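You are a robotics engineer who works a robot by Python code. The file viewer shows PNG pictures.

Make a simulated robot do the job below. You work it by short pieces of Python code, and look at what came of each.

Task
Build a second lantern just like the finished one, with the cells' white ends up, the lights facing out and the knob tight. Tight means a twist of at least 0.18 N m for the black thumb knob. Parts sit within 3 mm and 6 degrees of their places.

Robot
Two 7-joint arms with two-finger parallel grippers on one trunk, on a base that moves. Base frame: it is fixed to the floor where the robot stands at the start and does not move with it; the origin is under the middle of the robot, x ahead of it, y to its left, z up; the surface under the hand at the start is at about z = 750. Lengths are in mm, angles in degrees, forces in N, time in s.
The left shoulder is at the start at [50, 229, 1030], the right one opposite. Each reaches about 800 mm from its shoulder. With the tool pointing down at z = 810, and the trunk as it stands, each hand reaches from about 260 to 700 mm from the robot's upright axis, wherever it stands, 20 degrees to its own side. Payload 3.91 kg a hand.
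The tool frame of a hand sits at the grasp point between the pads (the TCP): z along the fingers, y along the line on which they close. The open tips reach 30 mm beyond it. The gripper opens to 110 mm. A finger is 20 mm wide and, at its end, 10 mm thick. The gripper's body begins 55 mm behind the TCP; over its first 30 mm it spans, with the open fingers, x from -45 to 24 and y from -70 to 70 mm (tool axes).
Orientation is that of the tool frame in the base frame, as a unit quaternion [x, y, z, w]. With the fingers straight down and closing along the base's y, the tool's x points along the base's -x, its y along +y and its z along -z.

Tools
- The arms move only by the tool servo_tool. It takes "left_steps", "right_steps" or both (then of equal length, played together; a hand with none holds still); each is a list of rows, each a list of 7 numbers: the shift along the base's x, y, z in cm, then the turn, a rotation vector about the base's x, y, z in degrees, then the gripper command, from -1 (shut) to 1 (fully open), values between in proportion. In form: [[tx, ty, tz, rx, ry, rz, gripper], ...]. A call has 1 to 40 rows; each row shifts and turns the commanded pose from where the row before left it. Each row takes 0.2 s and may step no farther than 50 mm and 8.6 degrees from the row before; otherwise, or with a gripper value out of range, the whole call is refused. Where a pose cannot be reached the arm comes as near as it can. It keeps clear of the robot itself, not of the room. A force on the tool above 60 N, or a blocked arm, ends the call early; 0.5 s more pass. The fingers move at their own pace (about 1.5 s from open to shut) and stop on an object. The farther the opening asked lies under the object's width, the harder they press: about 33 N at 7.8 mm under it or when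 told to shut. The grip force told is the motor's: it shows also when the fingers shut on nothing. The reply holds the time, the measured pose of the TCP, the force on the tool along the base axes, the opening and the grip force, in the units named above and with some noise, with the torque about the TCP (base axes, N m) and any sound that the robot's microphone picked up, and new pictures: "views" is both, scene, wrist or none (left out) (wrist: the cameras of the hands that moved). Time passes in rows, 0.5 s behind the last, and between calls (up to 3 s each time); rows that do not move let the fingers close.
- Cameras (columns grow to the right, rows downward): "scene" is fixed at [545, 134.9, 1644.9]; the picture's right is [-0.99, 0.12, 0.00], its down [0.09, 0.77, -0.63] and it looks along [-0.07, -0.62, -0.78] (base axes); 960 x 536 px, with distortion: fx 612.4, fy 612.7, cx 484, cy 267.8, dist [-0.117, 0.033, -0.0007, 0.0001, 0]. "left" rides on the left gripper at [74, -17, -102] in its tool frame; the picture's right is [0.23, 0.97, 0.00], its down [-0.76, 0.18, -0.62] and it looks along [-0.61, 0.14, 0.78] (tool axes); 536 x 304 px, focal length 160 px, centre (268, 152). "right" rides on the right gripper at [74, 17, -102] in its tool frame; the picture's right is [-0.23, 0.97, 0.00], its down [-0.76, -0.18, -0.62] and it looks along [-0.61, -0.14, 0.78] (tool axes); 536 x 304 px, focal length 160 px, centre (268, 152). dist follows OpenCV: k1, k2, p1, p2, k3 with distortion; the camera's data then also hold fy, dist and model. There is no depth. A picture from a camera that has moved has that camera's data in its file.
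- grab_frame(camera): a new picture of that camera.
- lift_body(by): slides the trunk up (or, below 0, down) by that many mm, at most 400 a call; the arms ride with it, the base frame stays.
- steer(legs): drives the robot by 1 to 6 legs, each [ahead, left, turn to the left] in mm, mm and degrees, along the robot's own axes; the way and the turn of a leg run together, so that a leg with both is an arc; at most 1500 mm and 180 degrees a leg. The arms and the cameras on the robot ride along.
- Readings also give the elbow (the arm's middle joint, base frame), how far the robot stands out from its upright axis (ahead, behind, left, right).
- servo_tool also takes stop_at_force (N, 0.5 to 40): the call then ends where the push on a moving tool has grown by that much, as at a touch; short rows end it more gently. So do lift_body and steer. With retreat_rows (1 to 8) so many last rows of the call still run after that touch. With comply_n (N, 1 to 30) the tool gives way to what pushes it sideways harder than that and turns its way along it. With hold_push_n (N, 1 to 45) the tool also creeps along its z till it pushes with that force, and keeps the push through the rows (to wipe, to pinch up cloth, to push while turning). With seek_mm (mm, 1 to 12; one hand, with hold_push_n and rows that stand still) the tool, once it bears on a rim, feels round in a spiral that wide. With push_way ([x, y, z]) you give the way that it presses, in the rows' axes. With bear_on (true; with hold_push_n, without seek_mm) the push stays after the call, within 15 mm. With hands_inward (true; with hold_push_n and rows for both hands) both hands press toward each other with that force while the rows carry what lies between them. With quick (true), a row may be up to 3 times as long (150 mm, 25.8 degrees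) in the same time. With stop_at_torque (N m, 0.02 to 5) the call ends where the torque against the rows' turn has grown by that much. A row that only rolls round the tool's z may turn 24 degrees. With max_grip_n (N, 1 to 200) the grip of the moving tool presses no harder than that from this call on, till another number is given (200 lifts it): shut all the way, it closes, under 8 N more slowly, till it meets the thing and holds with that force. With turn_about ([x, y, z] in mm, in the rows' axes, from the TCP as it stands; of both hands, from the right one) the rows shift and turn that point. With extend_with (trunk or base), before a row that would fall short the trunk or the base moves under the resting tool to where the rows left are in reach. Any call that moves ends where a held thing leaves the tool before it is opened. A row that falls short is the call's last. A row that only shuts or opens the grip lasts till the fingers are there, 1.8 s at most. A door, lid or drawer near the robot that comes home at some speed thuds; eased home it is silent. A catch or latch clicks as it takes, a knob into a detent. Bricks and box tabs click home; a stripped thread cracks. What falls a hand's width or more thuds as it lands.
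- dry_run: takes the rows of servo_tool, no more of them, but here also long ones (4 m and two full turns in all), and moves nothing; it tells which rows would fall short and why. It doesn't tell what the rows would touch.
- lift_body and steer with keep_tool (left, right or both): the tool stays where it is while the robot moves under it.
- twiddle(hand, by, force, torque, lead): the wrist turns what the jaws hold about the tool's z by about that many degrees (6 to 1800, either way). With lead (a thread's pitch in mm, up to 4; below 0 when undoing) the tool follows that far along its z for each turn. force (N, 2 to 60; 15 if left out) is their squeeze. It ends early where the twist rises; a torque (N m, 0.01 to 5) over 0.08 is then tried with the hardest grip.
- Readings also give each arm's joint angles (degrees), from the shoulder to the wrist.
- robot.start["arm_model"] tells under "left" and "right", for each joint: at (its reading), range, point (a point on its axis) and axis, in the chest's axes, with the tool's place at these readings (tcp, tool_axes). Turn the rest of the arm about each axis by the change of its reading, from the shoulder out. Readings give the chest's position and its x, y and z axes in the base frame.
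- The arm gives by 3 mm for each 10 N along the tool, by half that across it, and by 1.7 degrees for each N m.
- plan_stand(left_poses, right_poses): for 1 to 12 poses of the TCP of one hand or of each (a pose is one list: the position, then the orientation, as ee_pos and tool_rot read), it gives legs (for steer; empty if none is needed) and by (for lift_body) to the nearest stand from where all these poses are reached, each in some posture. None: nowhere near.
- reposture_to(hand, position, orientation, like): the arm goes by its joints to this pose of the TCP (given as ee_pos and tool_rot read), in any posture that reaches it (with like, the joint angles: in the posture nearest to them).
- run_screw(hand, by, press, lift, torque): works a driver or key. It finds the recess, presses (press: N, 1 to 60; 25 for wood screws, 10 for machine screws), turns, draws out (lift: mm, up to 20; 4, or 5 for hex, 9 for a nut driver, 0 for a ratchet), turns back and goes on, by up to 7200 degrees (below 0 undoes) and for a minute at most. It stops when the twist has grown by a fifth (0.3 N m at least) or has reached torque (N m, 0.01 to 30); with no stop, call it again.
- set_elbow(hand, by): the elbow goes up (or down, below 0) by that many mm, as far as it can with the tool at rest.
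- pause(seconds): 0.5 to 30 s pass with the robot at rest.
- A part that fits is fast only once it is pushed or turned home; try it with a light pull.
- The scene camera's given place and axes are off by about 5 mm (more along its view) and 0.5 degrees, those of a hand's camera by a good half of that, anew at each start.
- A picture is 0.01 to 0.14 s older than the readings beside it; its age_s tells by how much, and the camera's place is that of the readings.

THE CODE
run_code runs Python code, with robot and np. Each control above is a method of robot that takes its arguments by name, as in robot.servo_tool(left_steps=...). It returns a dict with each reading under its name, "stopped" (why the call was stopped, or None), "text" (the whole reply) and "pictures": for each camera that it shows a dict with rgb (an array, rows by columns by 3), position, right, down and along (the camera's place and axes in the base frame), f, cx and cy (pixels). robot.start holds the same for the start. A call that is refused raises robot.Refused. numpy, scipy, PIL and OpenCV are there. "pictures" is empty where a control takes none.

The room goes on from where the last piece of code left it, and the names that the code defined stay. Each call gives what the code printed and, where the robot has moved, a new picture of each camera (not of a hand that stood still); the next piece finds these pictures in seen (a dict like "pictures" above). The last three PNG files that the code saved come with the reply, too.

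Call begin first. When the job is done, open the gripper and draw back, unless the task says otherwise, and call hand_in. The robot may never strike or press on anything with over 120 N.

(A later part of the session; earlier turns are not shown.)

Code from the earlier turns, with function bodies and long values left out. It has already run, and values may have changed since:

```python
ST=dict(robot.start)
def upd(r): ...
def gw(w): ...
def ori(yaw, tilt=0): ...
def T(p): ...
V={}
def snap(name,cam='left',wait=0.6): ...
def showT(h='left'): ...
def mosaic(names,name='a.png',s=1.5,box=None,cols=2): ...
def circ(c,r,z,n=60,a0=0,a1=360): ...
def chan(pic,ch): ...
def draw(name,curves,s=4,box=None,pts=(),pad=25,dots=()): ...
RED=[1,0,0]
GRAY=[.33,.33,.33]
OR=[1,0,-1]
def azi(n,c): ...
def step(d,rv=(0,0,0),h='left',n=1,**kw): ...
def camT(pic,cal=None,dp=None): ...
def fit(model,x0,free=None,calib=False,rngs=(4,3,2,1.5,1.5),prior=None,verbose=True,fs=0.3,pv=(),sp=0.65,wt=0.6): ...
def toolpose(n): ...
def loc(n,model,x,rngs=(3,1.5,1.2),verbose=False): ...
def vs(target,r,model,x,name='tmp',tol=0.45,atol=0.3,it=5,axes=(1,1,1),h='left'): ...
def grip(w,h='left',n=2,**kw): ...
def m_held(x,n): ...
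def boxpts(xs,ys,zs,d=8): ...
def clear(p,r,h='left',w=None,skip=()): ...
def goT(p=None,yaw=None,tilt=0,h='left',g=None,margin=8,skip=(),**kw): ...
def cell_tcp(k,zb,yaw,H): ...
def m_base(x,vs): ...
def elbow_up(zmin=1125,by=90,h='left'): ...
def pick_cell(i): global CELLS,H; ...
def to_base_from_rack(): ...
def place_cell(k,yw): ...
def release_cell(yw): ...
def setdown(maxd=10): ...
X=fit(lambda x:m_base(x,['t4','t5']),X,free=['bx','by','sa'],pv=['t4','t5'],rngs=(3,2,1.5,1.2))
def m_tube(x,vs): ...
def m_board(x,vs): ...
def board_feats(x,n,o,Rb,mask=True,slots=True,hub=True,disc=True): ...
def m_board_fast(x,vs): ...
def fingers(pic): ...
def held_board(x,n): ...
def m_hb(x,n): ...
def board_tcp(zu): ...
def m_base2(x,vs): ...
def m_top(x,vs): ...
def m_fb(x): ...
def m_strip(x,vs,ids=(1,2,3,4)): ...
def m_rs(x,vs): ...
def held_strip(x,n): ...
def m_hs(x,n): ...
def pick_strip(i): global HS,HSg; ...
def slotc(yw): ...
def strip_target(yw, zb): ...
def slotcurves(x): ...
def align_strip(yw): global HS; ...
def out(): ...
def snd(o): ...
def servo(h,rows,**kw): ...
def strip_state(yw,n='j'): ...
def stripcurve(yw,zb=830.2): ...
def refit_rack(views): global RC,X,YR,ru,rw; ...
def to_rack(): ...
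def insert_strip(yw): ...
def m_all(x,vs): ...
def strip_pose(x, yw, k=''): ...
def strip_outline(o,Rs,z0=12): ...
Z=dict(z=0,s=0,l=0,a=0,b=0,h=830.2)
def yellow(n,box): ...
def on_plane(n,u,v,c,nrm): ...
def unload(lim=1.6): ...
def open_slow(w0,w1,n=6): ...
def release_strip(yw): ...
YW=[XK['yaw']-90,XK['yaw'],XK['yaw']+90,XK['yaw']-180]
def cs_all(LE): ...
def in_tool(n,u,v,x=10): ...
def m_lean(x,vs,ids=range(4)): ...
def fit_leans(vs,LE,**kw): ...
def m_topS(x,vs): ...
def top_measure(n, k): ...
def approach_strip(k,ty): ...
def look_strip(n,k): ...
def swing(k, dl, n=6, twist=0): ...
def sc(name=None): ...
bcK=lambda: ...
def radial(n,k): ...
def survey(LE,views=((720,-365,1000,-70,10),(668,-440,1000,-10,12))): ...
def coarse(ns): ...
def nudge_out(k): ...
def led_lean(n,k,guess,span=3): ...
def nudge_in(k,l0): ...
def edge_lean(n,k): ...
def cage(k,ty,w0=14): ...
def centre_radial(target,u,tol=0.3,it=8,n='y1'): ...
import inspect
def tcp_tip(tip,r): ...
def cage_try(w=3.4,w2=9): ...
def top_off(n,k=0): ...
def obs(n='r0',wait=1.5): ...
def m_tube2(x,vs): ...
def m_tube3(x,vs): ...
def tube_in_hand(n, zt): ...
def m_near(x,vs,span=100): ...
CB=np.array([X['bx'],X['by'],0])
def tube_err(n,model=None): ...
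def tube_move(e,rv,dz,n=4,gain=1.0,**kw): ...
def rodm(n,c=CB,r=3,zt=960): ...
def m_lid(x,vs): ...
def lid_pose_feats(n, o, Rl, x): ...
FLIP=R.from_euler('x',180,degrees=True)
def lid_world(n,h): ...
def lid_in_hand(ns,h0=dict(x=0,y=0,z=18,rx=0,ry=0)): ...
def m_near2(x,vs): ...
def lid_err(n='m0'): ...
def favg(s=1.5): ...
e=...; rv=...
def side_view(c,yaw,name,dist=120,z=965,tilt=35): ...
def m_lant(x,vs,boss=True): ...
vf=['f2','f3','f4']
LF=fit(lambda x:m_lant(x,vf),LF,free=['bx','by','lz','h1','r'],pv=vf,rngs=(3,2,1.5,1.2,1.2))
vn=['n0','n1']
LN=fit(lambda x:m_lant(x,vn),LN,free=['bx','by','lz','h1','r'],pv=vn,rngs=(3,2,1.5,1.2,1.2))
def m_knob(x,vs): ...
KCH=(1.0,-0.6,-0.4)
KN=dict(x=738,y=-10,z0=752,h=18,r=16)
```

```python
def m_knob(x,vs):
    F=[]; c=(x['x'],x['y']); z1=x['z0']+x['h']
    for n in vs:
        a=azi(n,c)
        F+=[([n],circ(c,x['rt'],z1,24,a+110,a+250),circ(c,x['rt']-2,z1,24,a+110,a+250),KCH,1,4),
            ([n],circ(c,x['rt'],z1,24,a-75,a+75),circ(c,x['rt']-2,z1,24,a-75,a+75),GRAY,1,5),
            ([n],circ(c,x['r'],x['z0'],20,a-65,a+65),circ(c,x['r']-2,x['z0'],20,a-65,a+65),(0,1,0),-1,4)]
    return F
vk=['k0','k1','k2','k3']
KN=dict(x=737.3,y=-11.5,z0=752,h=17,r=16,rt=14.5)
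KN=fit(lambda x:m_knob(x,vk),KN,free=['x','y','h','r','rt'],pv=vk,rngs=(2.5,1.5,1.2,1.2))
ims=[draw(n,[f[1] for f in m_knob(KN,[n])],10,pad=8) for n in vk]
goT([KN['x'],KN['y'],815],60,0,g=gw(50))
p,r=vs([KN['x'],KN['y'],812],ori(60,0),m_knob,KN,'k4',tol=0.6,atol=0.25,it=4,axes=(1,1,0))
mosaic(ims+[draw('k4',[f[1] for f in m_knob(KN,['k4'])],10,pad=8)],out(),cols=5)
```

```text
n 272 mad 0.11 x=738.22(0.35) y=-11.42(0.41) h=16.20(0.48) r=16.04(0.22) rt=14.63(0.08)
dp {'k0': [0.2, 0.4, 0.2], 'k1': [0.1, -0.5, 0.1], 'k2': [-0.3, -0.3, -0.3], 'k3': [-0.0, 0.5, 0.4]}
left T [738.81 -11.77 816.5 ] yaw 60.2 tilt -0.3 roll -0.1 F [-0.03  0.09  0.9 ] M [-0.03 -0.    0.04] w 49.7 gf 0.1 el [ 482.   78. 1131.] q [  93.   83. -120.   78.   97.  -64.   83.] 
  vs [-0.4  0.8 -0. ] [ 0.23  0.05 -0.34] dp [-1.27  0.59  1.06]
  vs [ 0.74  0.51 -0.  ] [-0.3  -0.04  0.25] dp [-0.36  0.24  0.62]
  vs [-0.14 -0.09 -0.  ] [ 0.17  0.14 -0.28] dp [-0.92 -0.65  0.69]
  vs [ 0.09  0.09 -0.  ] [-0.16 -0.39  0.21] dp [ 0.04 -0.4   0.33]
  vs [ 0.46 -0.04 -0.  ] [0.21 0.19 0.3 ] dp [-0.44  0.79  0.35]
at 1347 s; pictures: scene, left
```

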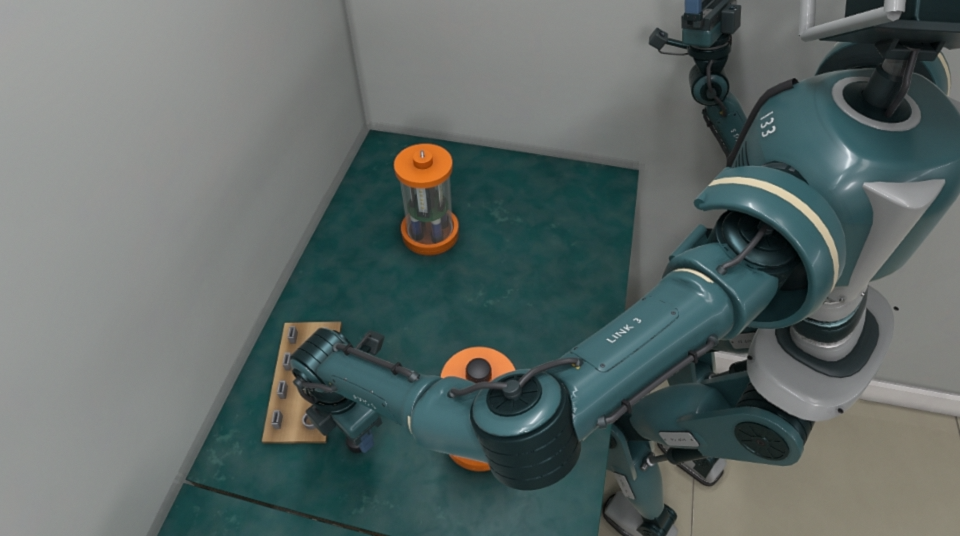

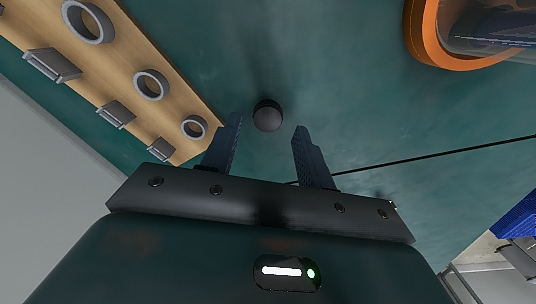

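```python
step([0,0,790-p[2]],n=5,stop_at_force=3); assert not ST['stopped']
p,r=vs([KN['x'],KN['y'],785.8],ori(60,0),m_knob,KN,'k5',tol=0.7,atol=0.5,it=6,axes=(1,1,1)); print(p); showT()
def knob_in_hand(n,h0=dict(x=0,y=0,z=17.5)):
    p,r=toolpose(n); Rl=r*FLIP
    def m(h):
        o=p+r.apply([h['x'],h['y'],h['z']]); W=lambda P:Rl.apply(P)+o; cam=Rl.inv().apply(camT(V[n])['position']-o); a=np.degrees(np.arctan2(cam[1],cam[0])); c=(0,0); rt=KN['rt']
        return [([n],W(circ(c,rt,0,14,a+140,a+220)),W(circ(c,rt-2,0,14,a+140,a+220)),GRAY,0,4,False),
                ([n],W(circ(c,rt,0,24,a-75,a+75)),W(circ(c,rt-2,0,24,a-75,a+75)),GRAY,1,4,False),
                ([n],W(circ(c,KN['r'],-KN['h'],16,a-50,a+50)),W(circ(c,KN['r']-2,-KN['h'],16,a-50,a+50)),(0,1,0),-1,4,False)]
    h=fit(m,h0,rngs=(2,1.5,1.2,1.2),prior=dict(z=0.7)); return h,m(h)
KH,F=knob_in_hand('k5',dict(x=0,y=0,z=p[2]-752-KN['h']))
mosaic([draw('k5',[f[1] for f in F],10,pad=14)],out())
```

```text
vs [ 0.11  0.02 -4.2 ] [0.24 0.15 0.32] dp [-0.85  1.26  0.57]
  vs [-0.4  -0.5   0.09] [-0.21  0.13 -0.21] dp [-0.7   0.5   0.61]
[738.62 -10.92 785.71]
left T [739.58 -10.34 784.1 ] yaw 60.3 tilt 0.1 roll 0.2 F [ 0.45 -0.69 -0.7 ] M [-0.02 -0.01  0.02] w 49.7 gf 0.1 el [ 492.   67. 1128.] q [  88.   80. -120.   75.   99.  -59.   82.] 
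n 54 mad 0.15 x=0.68(0.29) y=0.11(0.16) z=17.63(0.52)
at 1350 s; pictures: scene, left, v073.png
```

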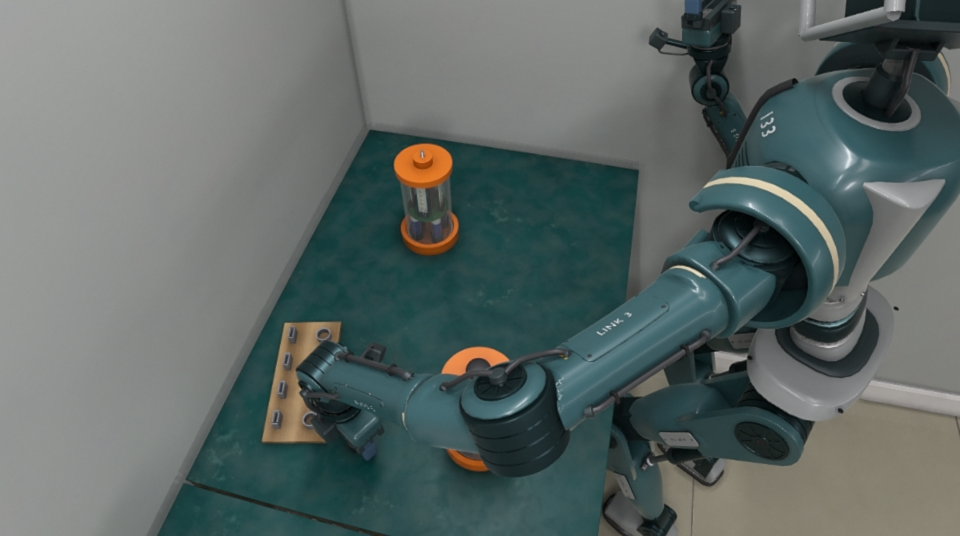

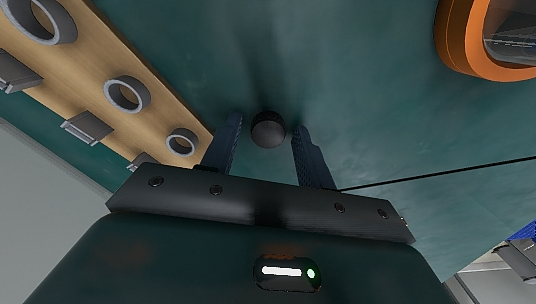

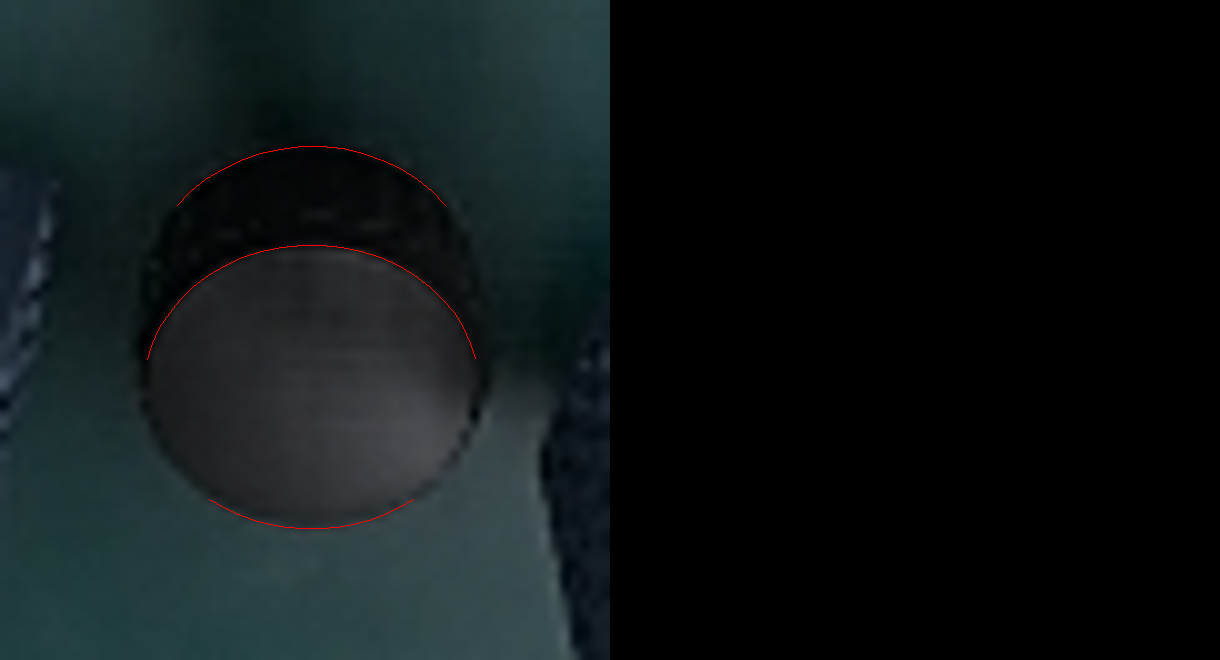

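```python
for i in range(8):
    pp,r=toolpose('k5'); d=r.apply([KH['x'],KH['y'],0]); dz=785.7-pp[2]
    dz=1.3 if dz>0 else -1.3
    step([d[0]*0.8,d[1]*0.8,dz],n=2); snap('k5'); pp,r=loc('k5',lambda x:m_knob(x,['k5']),KN); KH,F=knob_in_hand('k5',dict(x=0,y=0,z=pp[2]-752-KN['h'])); print(pp)
    if abs(KH['x'])<0.25 and abs(KH['y'])<0.8 and 784.6<pp[2]<786.8: break
grip(38,n=3); grip(0,n=8,max_grip_n=15); snap('k6'); KH,F=knob_in_hand('k6',KH)
step([0,0,20],n=5); snap('k7'); KH,F=knob_in_hand('k7',KH); print(favg())
mosaic([draw('k7',[f[1] for f in F],10,pad=14)],out())
```

```text
n 54 mad 0.18 x=-0.58(0.30) y=0.00(0.17) z=16.25(0.53)
[738.01 -11.92 784.2 ]
n 54 mad 0.16 x=0.23(0.29) y=-0.59(0.16) z=17.19(0.53)
[737.8  -10.9  785.13]
left T [738.51 -10.61 784.  ] yaw 60.3 tilt 0.2 roll 0.2 F [-0.42  0.28  0.4 ] M [-0.04 -0.01 -0.01] w 37.4 gf 0.1 el [ 491.   66. 1127.] q [  88.   80. -120.   75.   99.  -59.   82.] 
left T [738.51 -10.61 784.  ] yaw 60.3 tilt 0.2 roll 0.2 F [-0.35  0.41  0.1 ] M [0.   0.02 0.01] w 30.5 gf 12.6 el [ 491.   66. 1127.] q [  88.   80. -120.   75.   99.  -59.   82.] 
n 54 mad 0.18 x=0.07(0.30) y=-0.03(0.19) z=17.39(0.53)
n 54 mad 0.20 x=-0.07(0.31) y=0.02(0.19) z=17.59(0.54)
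[-0.08 -0.98 -0.2 ]
at 1360 s; pictures: scene, left, v074.png
```

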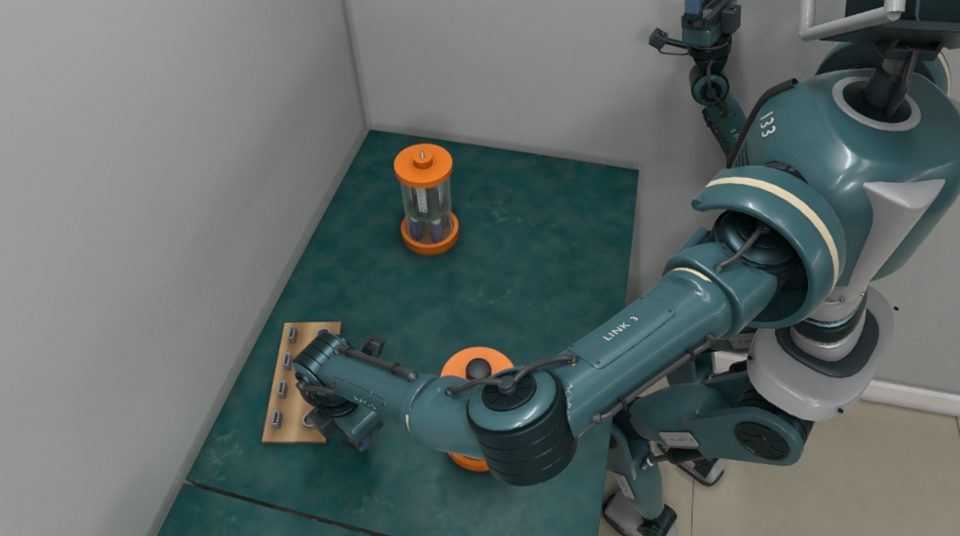

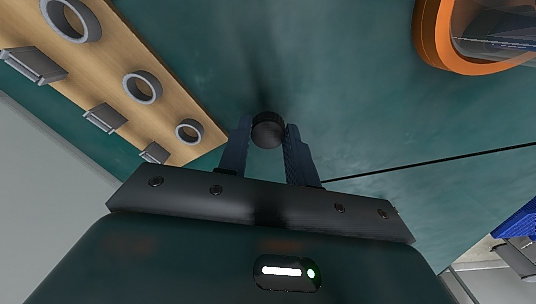

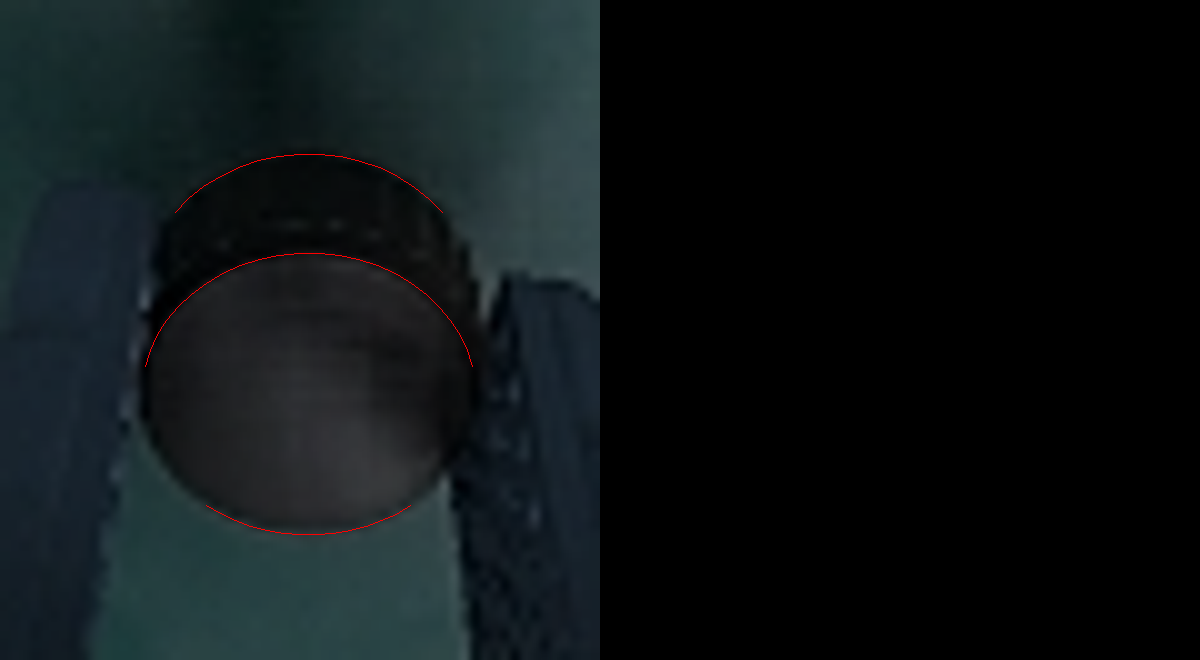

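```python
goT([750,-60,1040],60,0)
goT([745.2,-448.7,1045],60,0); snap('q0')
goT([745.2,-448.7,1045],-30,0); snap('q1')
goT([745.2,-448.7,1045],-120,0); snap('q2')
def m_lidtop(x,vs,boss=True,base=True):
    F=[]; c=(x['x'],x['y']); z1=x['z1']; z2=x['z2']
    for n in vs:
        a=azi(n,c); p,r=toolpose(n); cam=camT(V[n])['position']
        def vis(P):
            zl=p[2]-25; s=(cam[2]-zl)/(cam[2]-P[:,2]); Q=cam[:2]+(P[:,:2]-cam[:2])*s[:,None]
            return np.hypot(*(Q-p[:2]).T)>23
        L=[(c,x['r'],z1,(x['r']-3,z1),RED,1,12,[(65,160),(-160,-65)]),(c,x['r'],z1,(x['r']-3,z1),RED,1,6,[(-40,40)])]
        if boss: L+=[(c,x['br'],z2,(x['br']-2,z2),RED,1,3,[(-60,60)])]
        if base: L+=[((X['bx'],X['by']),X['R2'],X['bz'],(X['R2']+3,X['bz']),RED,1,12,[(-50,50)]),((X['bx'],X['by']),X['R1'],X['z0'],(X['R1']-3,X['z0']),RED,1,10,[(-38,38)])]
        for cc,rr,z,ref,ch,pol,thr,spans in L:
            for a0,a1 in spans:
                N=int(abs(a1-a0)/4); P=circ(cc,rr,z,N,a+a0,a+a1); Q=circ(cc,ref[0],ref[1],N,a+a0,a+a1); m=vis(P)
                if m.sum()>=3: F.append(([n],P[m],Q[m],ch,pol,thr))
    return F
LT=dict(x=X['bx'],y=X['by'],z1=934.6,z2=948.3,r=49.8,br=16.7)
vq=['q0','q1','q2']
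LT=fit(lambda x:m_lidtop(x,vq),LT,free=['x','y','z1','z2'],pv=vq,rngs=(2.5,1.5,1.2,1.2),prior=dict(z1=0.7,z2=0.7)); print(LT['x']-X['bx'],LT['y']-X['by'])
mosaic([draw(n,[f[1] for f in m_lidtop(LT,[n])]+[circ(CB,3,960,20)],7,pad=6) for n in vq],out(),cols=3)
```

```text
left T [ 750.19  -59.71 1039.8 ] yaw 60.4 tilt 0.0 roll -0.3 F [ 0.03  0.22 -0.5 ] M [-0.01 -0.04 -0.01] w 30.5 gf 13.3 el [ 487.   71. 1162.] q [ 113.   81. -101.   82.   92. -102.   91.] 
left T [ 746.13 -448.08 1042.8 ] yaw 59.8 tilt 0.1 roll -0.1 F [ 0.25 -0.12 -0.5 ] M [-0.03 -0.02  0.  ] w 30.5 gf 12.9 el [ 581. -194. 1209.] q [ 105.   26. -101.   57.  104.  -94.  120.] 
left T [ 742.59 -448.26 1046.3 ] yaw -30.1 tilt -0.0 roll 0.1 F [ 0.7 -0.5  0.1] M [ 0.04 -0.01 -0.02] w 30.5 gf 12.7 el [ 583. -198. 1201.] q [102.  26. -95.  58.  99. -96.  32.] 
left T [ 746.16 -448.17 1045.5 ] yaw -120.4 tilt -0.1 roll 0.1 F [-0.7  0.5  0. ] M [ 0.04 -0.03 -0.02] w 30.5 gf 12.9 el [ 583. -195. 1193.] q [102.  26. -93.  57.  98. -97. -59.] 
Traceback (most recent call last):
  File "code128", line 22, in <module>
    LT=fit(lambda x:m_lidtop(x,vq),LT,free=['x','y','z1','z2'],pv=vq,rngs=(2.5,1.5,1.2,1.2),prior=dict(z1=0.7,z2=0.7)); print(LT['x']-X['bx'],LT['y']-X['by'])
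  File "code31", line 31, in fit
    s=least_squares(lambda d:res(v0+d),np.zeros(len(v0)),x_scale=1.0,max_nfev=25); sx=v0+s.x; res(sx)
  File "code31", line 31, in <lambda>
    s=least_squares(lambda d:res(v0+d),np.zeros(len(v0)),x_scale=1.0,max_nfev=25); sx=v0+s.x; res(sx)
                             ~~~^^^^^^
  File "code31", line 23, in res
    r=[((np.atleast_2d(proj(cams[n],m[fi][1][e[:,0].astype(int)]))-e[:,1:3])*e[:,3:5]).sum(1) for fi,n,e in obs]
                                    ~~~~~~~~^^^^^^^^^^^^^^^^^^^^
IndexError: index 16 is out of bounds for axis 0 with size 16
at 1373 s; pictures: scene, left
```

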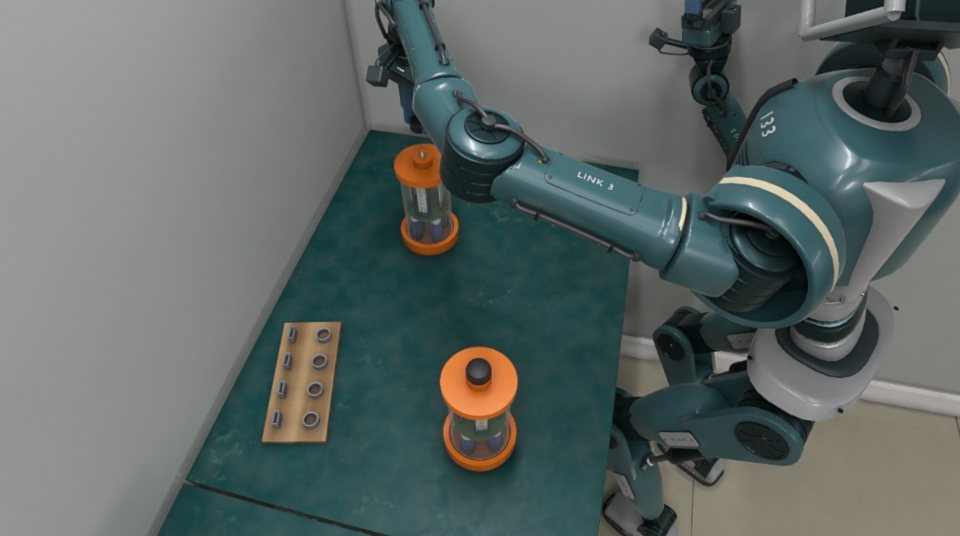

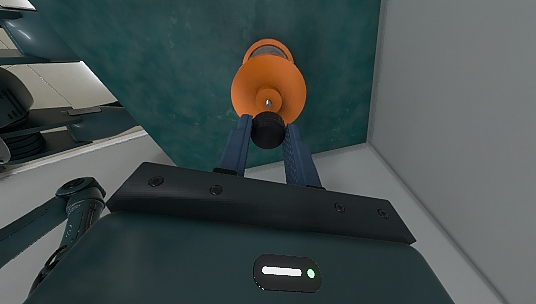

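```python
def m_lidtop(x,vs,boss=True,base=True):
    F=[]; c=(x['x'],x['y']); z1=x['z1']; z2=x['z2']
    for n in vs:
        a=azi(n,c)
        L=[(c,x['r'],z1,(x['r']-3,z1),RED,1,12,[(60,125),(-125,-60)]),(c,x['r'],z1,(x['r']-3,z1),RED,1,6,[(-40,40)])]
        if boss: L+=[(c,x['br'],z2,(x['br']-2,z2),RED,1,3,[(-60,60)])]
        if base: L+=[((X['bx'],X['by']),X['R2'],X['bz'],(X['R2']+3,X['bz']),RED,1,12,[(-50,50)]),((X['bx'],X['by']),X['R1'],X['z0'],(X['R1']-3,X['z0']),RED,1,10,[(-38,38)])]
        for cc,rr,z,ref,ch,pol,thr,spans in L:
            for a0,a1 in spans:
                N=int(abs(a1-a0)/3); F.append(([n],circ(cc,rr,z,N,a+a0,a+a1),circ(cc,ref[0],ref[1],N,a+a0,a+a1),ch,pol,thr))
    return F
LT=dict(x=X['bx'],y=X['by'],z1=934.6,z2=948.3,r=49.8,br=16.7)
LT=fit(lambda x:m_lidtop(x,vq),LT,free=['x','y','z1','z2'],pv=vq,rngs=(2.5,1.5,1.2,1.2),prior=dict(z1=0.7,z2=0.7)); print(LT['x']-X['bx'],LT['y']-X['by'])
mosaic([draw(n,[f[1] for f in m_lidtop(LT,[n])]+[circ(CB,3,960,20)],7,pad=6) for n in vq]+[draw(n,[circ(CB,3,960,20),circ((LT['x'],LT['y']),3.7,LT['z2'],20)],24,pad=6) for n in vq],out(),cols=3)
```

```text
n 478 mad 0.15 x=745.45(0.17) y=-449.24(0.15) z1=934.73(0.38) z2=948.34(0.40)
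dp {'q0': [-0.6, -0.0, -0.6], 'q1': [-0.5, 0.8, -0.5], 'q2': [-0.4, -0.1, 0.6]}
0.18675130205269852 -0.4732808458687714
at 1373 s; pictures: v075.png
```

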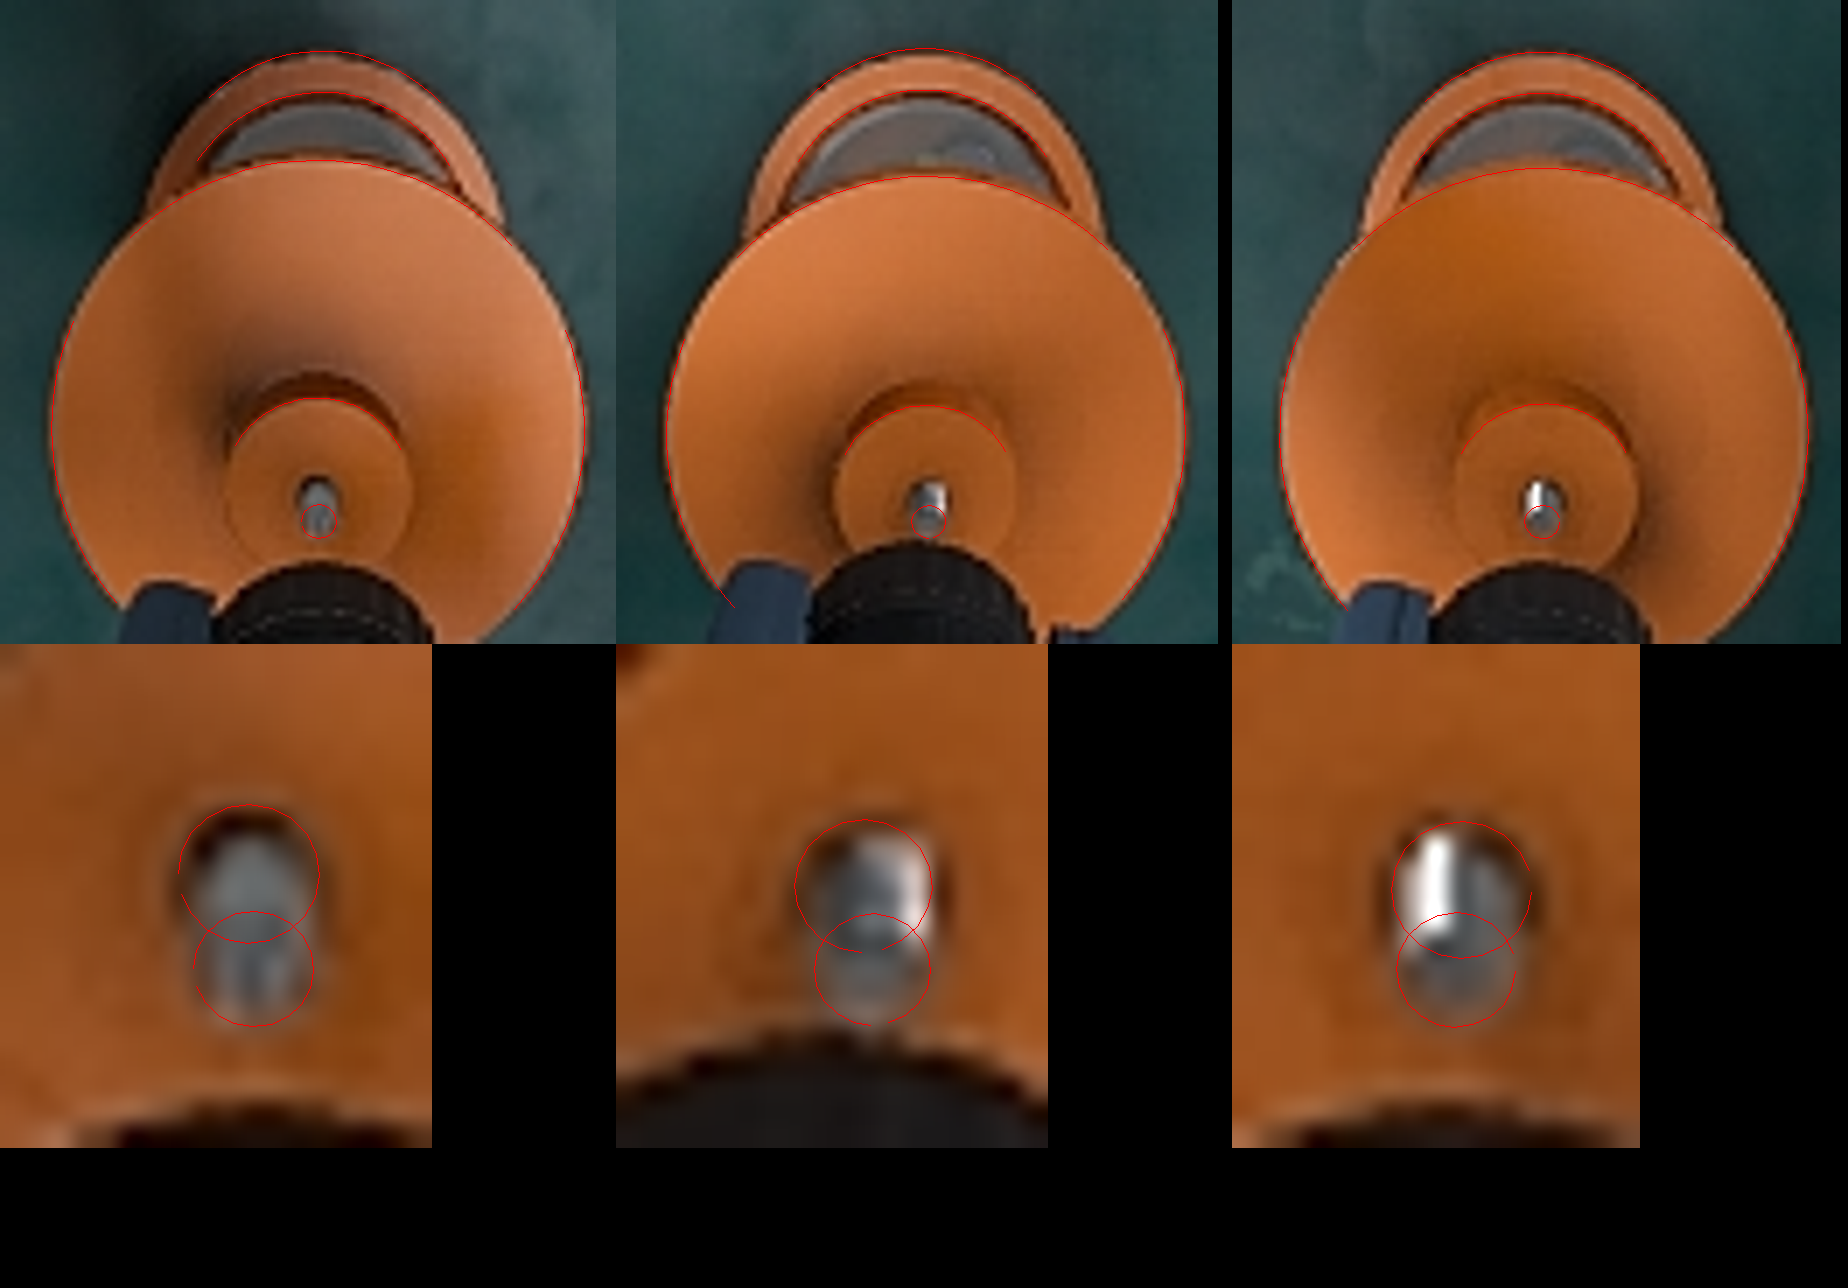

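```python
goT([745.2,-448.7,1015],85,0,skip=('rod',))
def knob_err(n='q3',say=True,wait=0.5):
    snap(n,wait=wait); p,r=loc(n,lambda x:m_lidtop(x,[n],boss=False,base=False),LT)
    b=p+r.apply([0,0,33.3]); e=(CB-b)[:2]; rv=np.degrees(np.cross(r.apply([0,0,-1]),[0,0,1])); xa=r.apply([-1,0,0]); yaw=np.degrees(np.arctan2(xa[1],xa[0]))
    if say: print('yaw %.0f bottom z %.1f err'%(yaw,b[2]),np.round(e,2),'tilt fix',np.round(rv[:2],2),'F',np.round(T(ST['left_ft_force']),1),'q',np.round(ST['left_joints']) if 'left_joints' in ST else '')
    return e,rv,b
print([k for k in ST.keys() if k.startswith('left')])
e,rv,b=knob_err()
step([e[0],e[1],-8],rv*(np.linalg.norm(rv)>0.2),n=3); e,rv,b=knob_err()
print(robot.dry_run(left_steps=[[0,0,0,0,0,-24,-1]]*13)['text'])
for i in range(6):
    step([0,0,0],[0,0,-48],n=4); e,rv,b=knob_err()
showT()
```

```text
Traceback (most recent call last):
  File "code130", line 1, in <module>
    goT([745.2,-448.7,1015],85,0,skip=('rod',))
    ~~~^^^^^^^^^^^^^^^^^^^^^^^^^^^^^^^^^^^^^^^^
  File "code34", line 23, in goT
    return _goT(p,yaw,tilt,h,g,**kw)
  File "code18", line 20, in goT
    if 'every row is in reach' not in t: raise Exception(t)
                                         ^^^^^^^^^^^^^^^^^^
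Exception: left hand would fall short: row 18, 19, 20, 21, 22, 23 (row 18: joint 7 at its end (1 is at the shoulder); short by 2.0 mm and 7.0 degrees; another posture of the arm reaches the last pose; with extend_with the robot looks for a place from which the rows are in reach)
at 1373 s; pictures: scene
```

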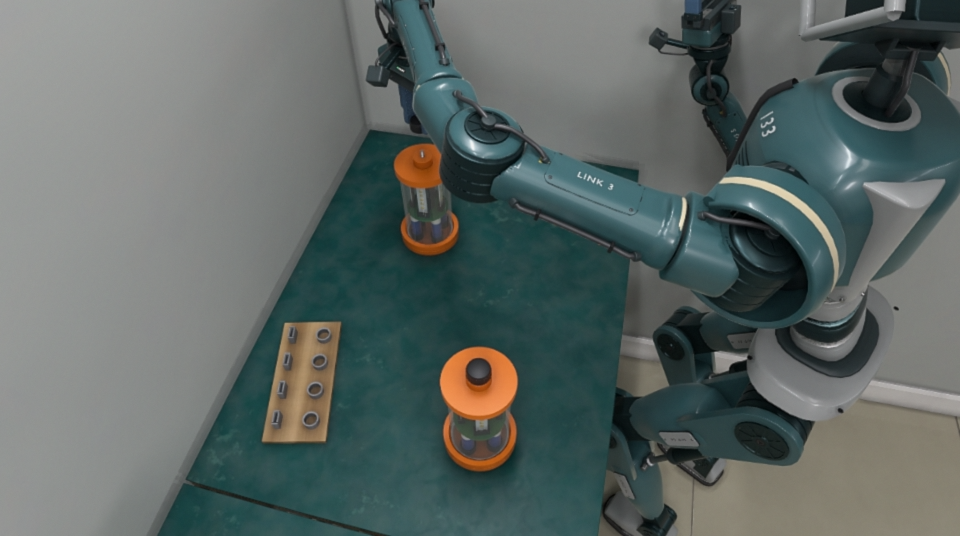

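```python
goT([745.2,-448.7,1040],-20,0)
goT([745.2,-448.7,1015],85,0,skip=('rod',))
def knob_err(n='q3',say=True,wait=0.5):
    snap(n,wait=wait); p,r=loc(n,lambda x:m_lidtop(x,[n],boss=False,base=False),LT)
    b=p+r.apply([0,0,33.3]); e=(CB-b)[:2]; rv=np.degrees(np.cross(r.apply([0,0,-1]),[0,0,1])); xa=r.apply([-1,0,0]); yaw=np.degrees(np.arctan2(xa[1],xa[0]))
    if say: print('yaw %.0f bottom z %.1f err'%(yaw,b[2]),np.round(e,2),'tilt fix',np.round(rv[:2],2),'F',np.round(T(ST['left_ft_force']),1))
    return e,rv,b
print([k for k in ST.keys() if k.startswith('left')])
e,rv,b=knob_err()
step([e[0],e[1],-8],rv*(np.linalg.norm(rv)>0.2),n=3); e,rv,b=knob_err()
t_=robot.dry_run(left_steps=[[0,0,0,0,0,-24,-1]]*12)['text']; print(t_)
if 'every row' in t_:
    for i in range(6):
        step([0,0,0],[0,0,-48],n=6); e,rv,b=knob_err()
showT()
```

```text
left T [ 744.17 -448.23 1040.3 ] yaw -19.9 tilt 0.4 roll 0.0 F [ 0.47  0.48 -0.3 ] M [0.01 0.   0.01] w 30.5 gf 12.7 el [ 581. -194. 1198.] q [103.  27. -97.  59. 100. -95.  42.] 
left T [ 745.83 -449.03 1013.3 ] yaw 85.1 tilt -0.3 roll -0.1 F [ 0.   0.  -0.8] M [ 0.02 -0.02 -0.03] w 30.5 gf 12.6 el [ 585. -193. 1199.] q [ 102.   27. -102.   60.  103.  -90.  147.] 
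['left_ee_pos', 'left_tool_rot', 'left_ft_force', 'left_moment', 'left_grip_width', 'left_grasp_force', 'left_joint angles', 'left_elbow', "left joints allow a turn about the tool's z of", 'left_mean force', 'left hand out of reach, approached as far as the arm can']
yaw 85 bottom z 979.4 err [1.49 0.18] tilt fix [0.34 0.1 ] F [-0.7  0.5  0. ]
yaw 85 bottom z 973.4 err [-1.1  -0.09] tilt fix [-0.17 -0.03] F [ 0.3  0.2 -1. ]
every row is in reach
yaw 37 bottom z 972.7 err [-1.32 -0.29] tilt fix [-0.04  0.16] F [-0.   0.1 -0.2]
yaw -11 bottom z 972.6 err [-1.4   0.36] tilt fix [0.24 0.2 ] F [0.1 0.4 0. ]
yaw -59 bottom z 972.5 err [-2.46  1.27] tilt fix [ 0.06 -0.16] F [ 0.8  0.3 -0.8]
yaw -107 bottom z 973.3 err [-0.41  0.9 ] tilt fix [ 0.03 -0.25] F [-1.2 -0.2  0.6]
yaw -155 bottom z 973.1 err [-1.07  1.45] tilt fix [-0.13 -0.19] F [ 0.4 -1.1 -0.2]
yaw 157 bottom z 973.0 err [-0.3   0.66] tilt fix [-0.07 -0.2 ] F [-0.1  0.1  0.2]
left T [ 747.   -449.04 1006.3 ] yaw 157.2 tilt 0.1 roll 0.0 F [-0.13  0.06  0.2 ] M [ 0.01 -0.01  0.  ] w 30.5 gf 12.8 el [ 587. -199. 1172.] q [  98.   27.  -93.   58.   96.  -94. -141.]
at 1394 s; pictures: scene, left
```

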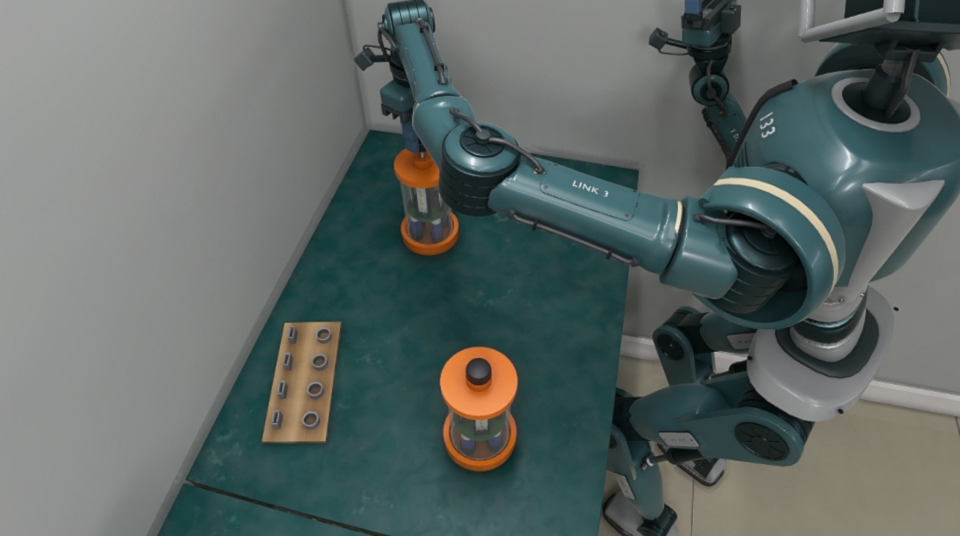

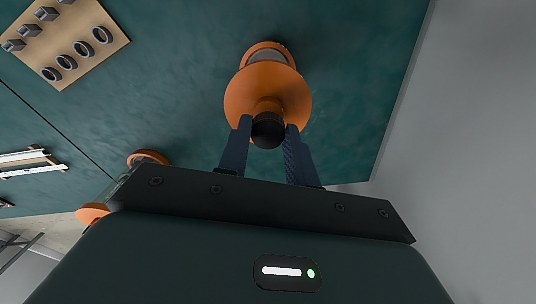

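```python
step([0,0,0],[0,0,288],n=18); e,rv,b=knob_err()
for i in range(6):
    step([e[0]*0.8,e[1]*0.8,-2.2 if b[2]>965 else (1.3 if b[2]<963.5 else -1.3)],n=3); e,rv,b=knob_err()
    if np.linalg.norm(e)<0.45 and b[2]<966: break
o_=step([0,0,-9],n=15,stop_at_force=1.8); print(o_['stopped']); e,rv,b=knob_err(); print(favg())
mosaic([draw('q3',[],8,(215,45,325,170))],out())
```

```text
yaw 85 bottom z 972.9 err [-1.82  0.34] tilt fix [-0.13  0.08] F [ 0.9 -0.3  0.3]
yaw 85 bottom z 970.8 err [-0.69 -0.43] tilt fix [-0.12  0.04] F [-0.   0.7 -0.5]
yaw 85 bottom z 968.1 err [0.1  0.82] tilt fix [-0.17  0.13] F [ 0.6  0.4 -0.2]
yaw 85 bottom z 967.1 err [-0.72  0.45] tilt fix [-0.02  0.12] F [0.1 0.8 0. ]
yaw 85 bottom z 964.9 err [ 1.7  -1.18] tilt fix [-0.08 -0.01] F [ 0.   0.5 -0.3]
yaw 85 bottom z 963.3 err [ 0.23 -0.39] tilt fix [-0.09  0.04] F [0.3 0.2 0.3]
yaw 85 bottom z 964.4 err [0.06 0.7 ] tilt fix [-0.15  0.01] F [-0.5  0.2 -0.3]
stopped in row 15 (left hand): the force on the tool changed by as much as was asked; the commanded pose now lies on the row's line, as far along as the tool got
yaw 85 bottom z 955.3 err [-0.01  0.19] tilt fix [-0.2  -0.03] F [-2.9  0.1 -1. ]
[-1.77 -0.09 -0.2 ]
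at 1413 s; pictures: scene, left, v076.png
```

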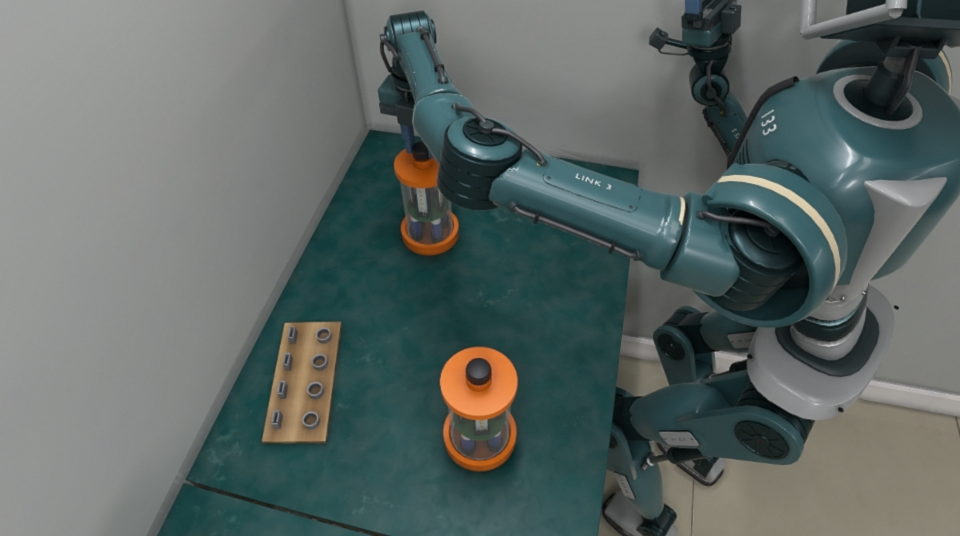

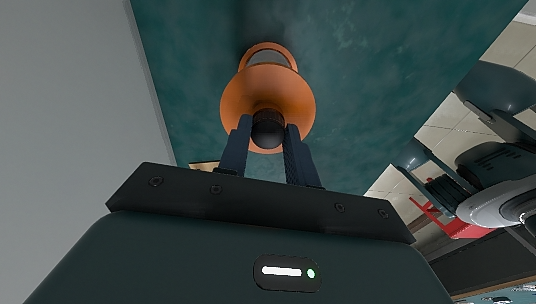

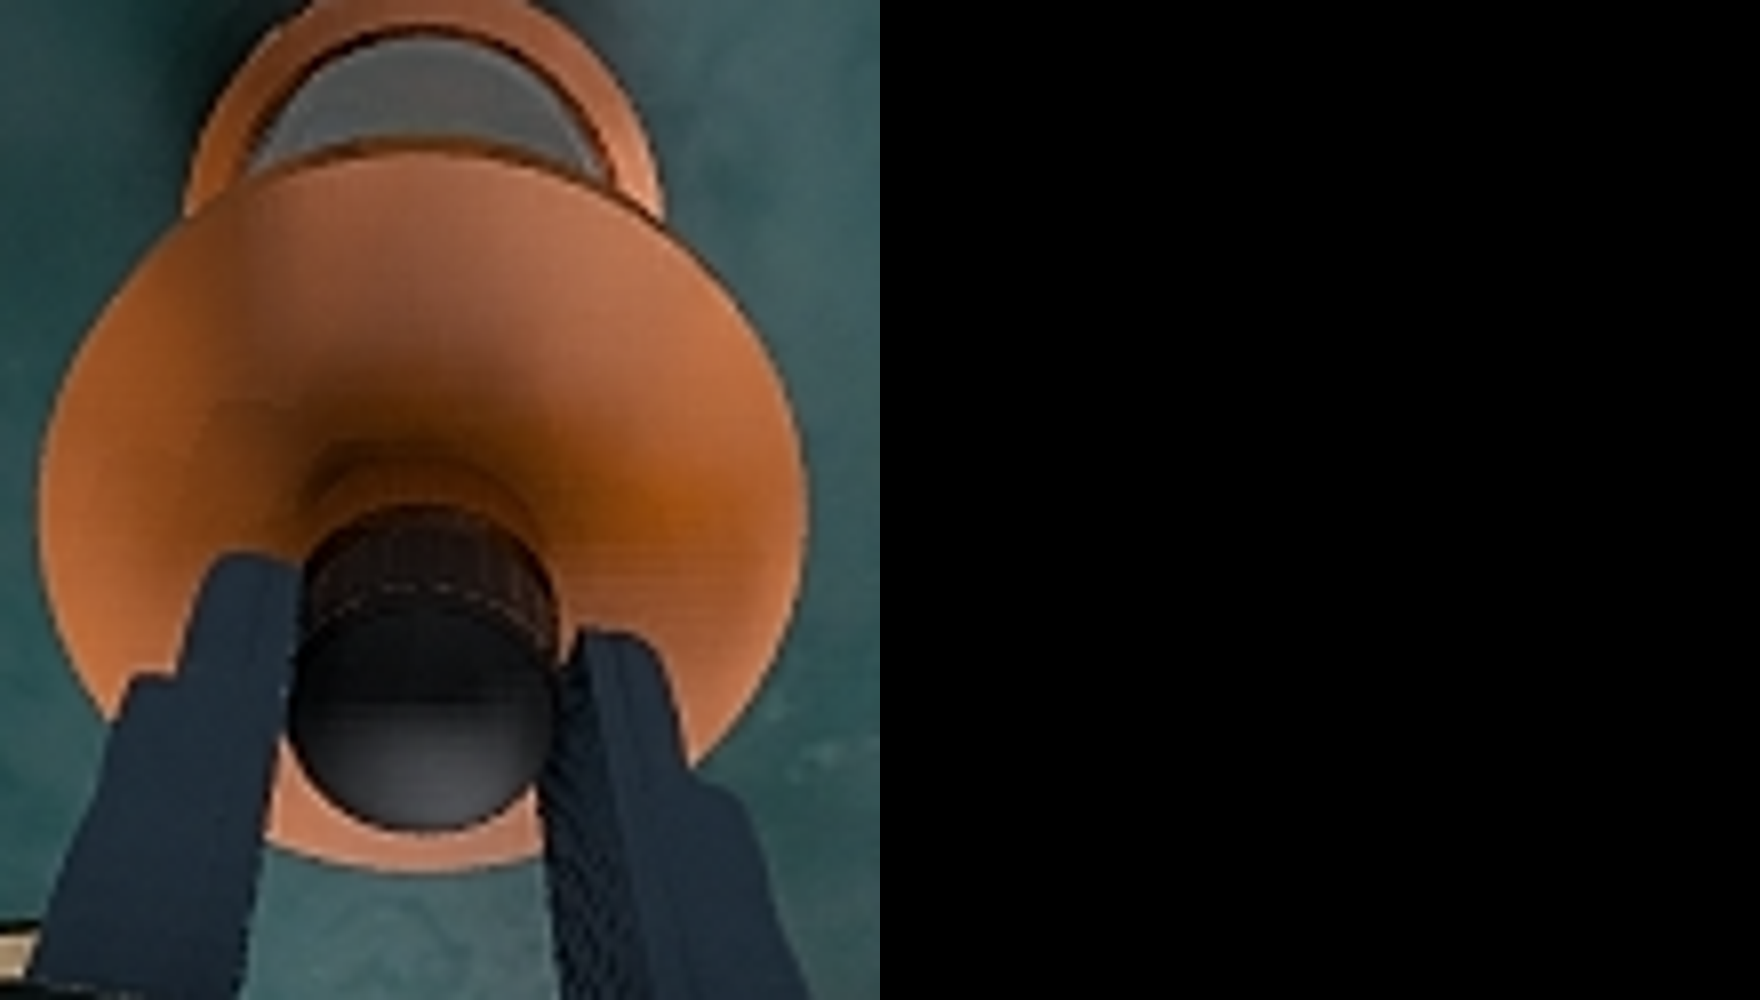

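```python
def fm(s=1.2):
    upd(robot.pause(seconds=s)); F=T(ST['left_mean force']) if ST.get('left_mean force') is not None else T(ST['left_ft_force']); return np.round(F,1),np.round(T(ST['left_moment']),2)
print(ST['left_mean force'],ST['left_ft_force']); print(ST['text'])
for i in range(5):
    F,M=fm(); step([np.clip(F[0]*0.12,-0.4,0.4),np.clip(F[1]*0.12,-0.4,0.4),-1.1],n=2); e,rv,b=knob_err(); F,M=fm(); print('   ',F,M)
    if F[2]>1.5: break
```

```text
[-2.6, 0.69, -0.37] [-1.7, 0.5, -0.2]
time_s: 1412.8
left_ee_pos: [557.2, -669.8, 988.7]
left_tool_rot: [-0.541, 0.841, 0.0, -0.001]
left_ft_force: [-1.7, 0.5, -0.2]
left_mean force: [-2.6, 0.69, -0.37]
left_moment: [0.02, 0.05, 0.0]
left_grip_width: 30.5
left_grasp_force: 13.2
left_joint angles: [99.4, 26.6, -101.7, 59.6, 101.1, -88.0, 146.4]
left_elbow: [488.2, -377.1, 1184.2]
right_ee_pos: [103.6, -720.9, 1235.3]
right_tool_rot: [0.048, 0.12, -0.37, 0.92]
right_ft_force: [-0.6, -0.5, -0.4]
right_mean force: [-0.18, 0.01, 0.07]
right_moment: [-0.01, 0.02, 0.0]
right_grip_width: 110.0
right_grasp_force: 0.2
right_joint angles: [5.2, 5.7, -16.7, 136.7, -158.2, -26.8, 151.3]
right_elbow: [-122.9, -597.3, 837.3]
trunk travel left (down, up): [-363.0, 140.0]
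robot x, y, heading: [7.1, -353.7, -48.9]
stands out: [668.0, 295.0, 418.0, 311.0]
chest position: [5.8, -357.5, 1142.4]
chest axes: [[0.657, -0.7539, 0.0002], [0.7539, 0.657, 0.0001], [-0.0002, 0.0001, 1.0]]
stops so far: 2
yaw 85 bottom z 955.2 err [0.05 0.19] tilt fix [-0.16  0.05] F [1.1 0.2 2.7]
    [ 0.1 -0.1  2.3] [ 0.04  0.03 -0.01]
at 1416 s; pictures: scene
```

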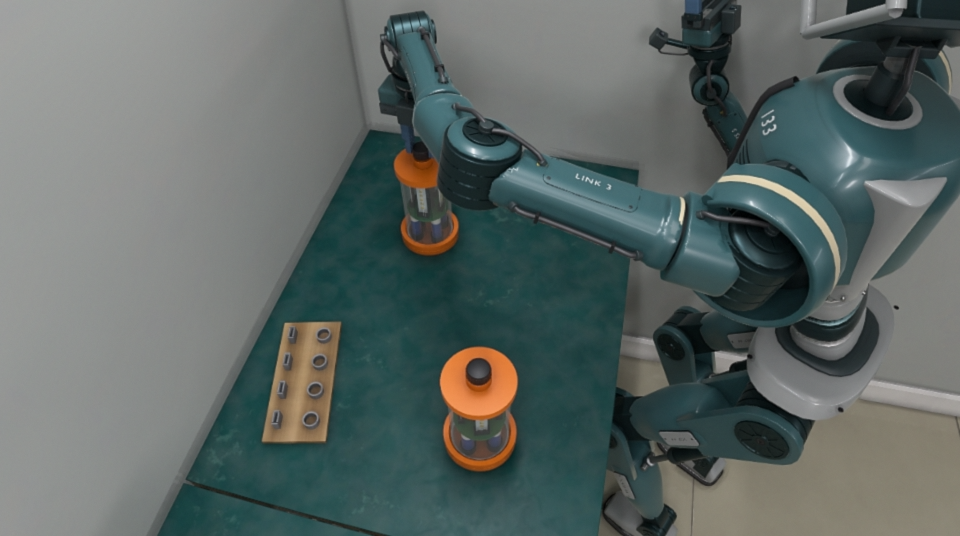

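```python
for i in range(3):
    F,M=fm(0.8); dz=-0.3-np.clip((2.5-F[2])*0.2,-0.5,0.6)
    o_=step([np.clip(F[0]*0.08,-0.4,0.4),np.clip(F[1]*0.08,-0.4,0.4),dz],[0,0,-96],n=16,stop_at_torque=0.12); print(o_['stopped'])
    e,rv,b=knob_err(); print('   ',*fm())
    if o_['stopped']: break
print(knob_in_hand('q3',KH)[0])
```

```text
None
yaw -11 bottom z 954.8 err [ 0.24 -0.08] tilt fix [ 0.02 -0.2 ] F [-0.7  2.1  0.4]
    [-1.5  1.9  0.2] [0.14 0.03 0.03]
None
yaw -107 bottom z 954.6 err [0.18 1.53] tilt fix [-0.23  0.19] F [1.7 2.4 0.5]
    [1.3 2.7 0.6] [ 0.07 -0.01 -0.01]
None
yaw 157 bottom z 954.2 err [-0.17  0.02] tilt fix [-0.03 -0.  ] F [ 3.   1.1 -0.3]
    [ 2.7  0.9 -0.7] [ 0.06 -0.06  0.03]
n 40 mad 0.39 x=-0.66(0.37) y=0.22(0.24) z=18.24(0.60)
{'x': np.float64(-0.6612106972009579), 'y': np.float64(0.2227707881420663), 'z': np.float64(18.239502585067797)}
at 1435 s; pictures: scene, left
```

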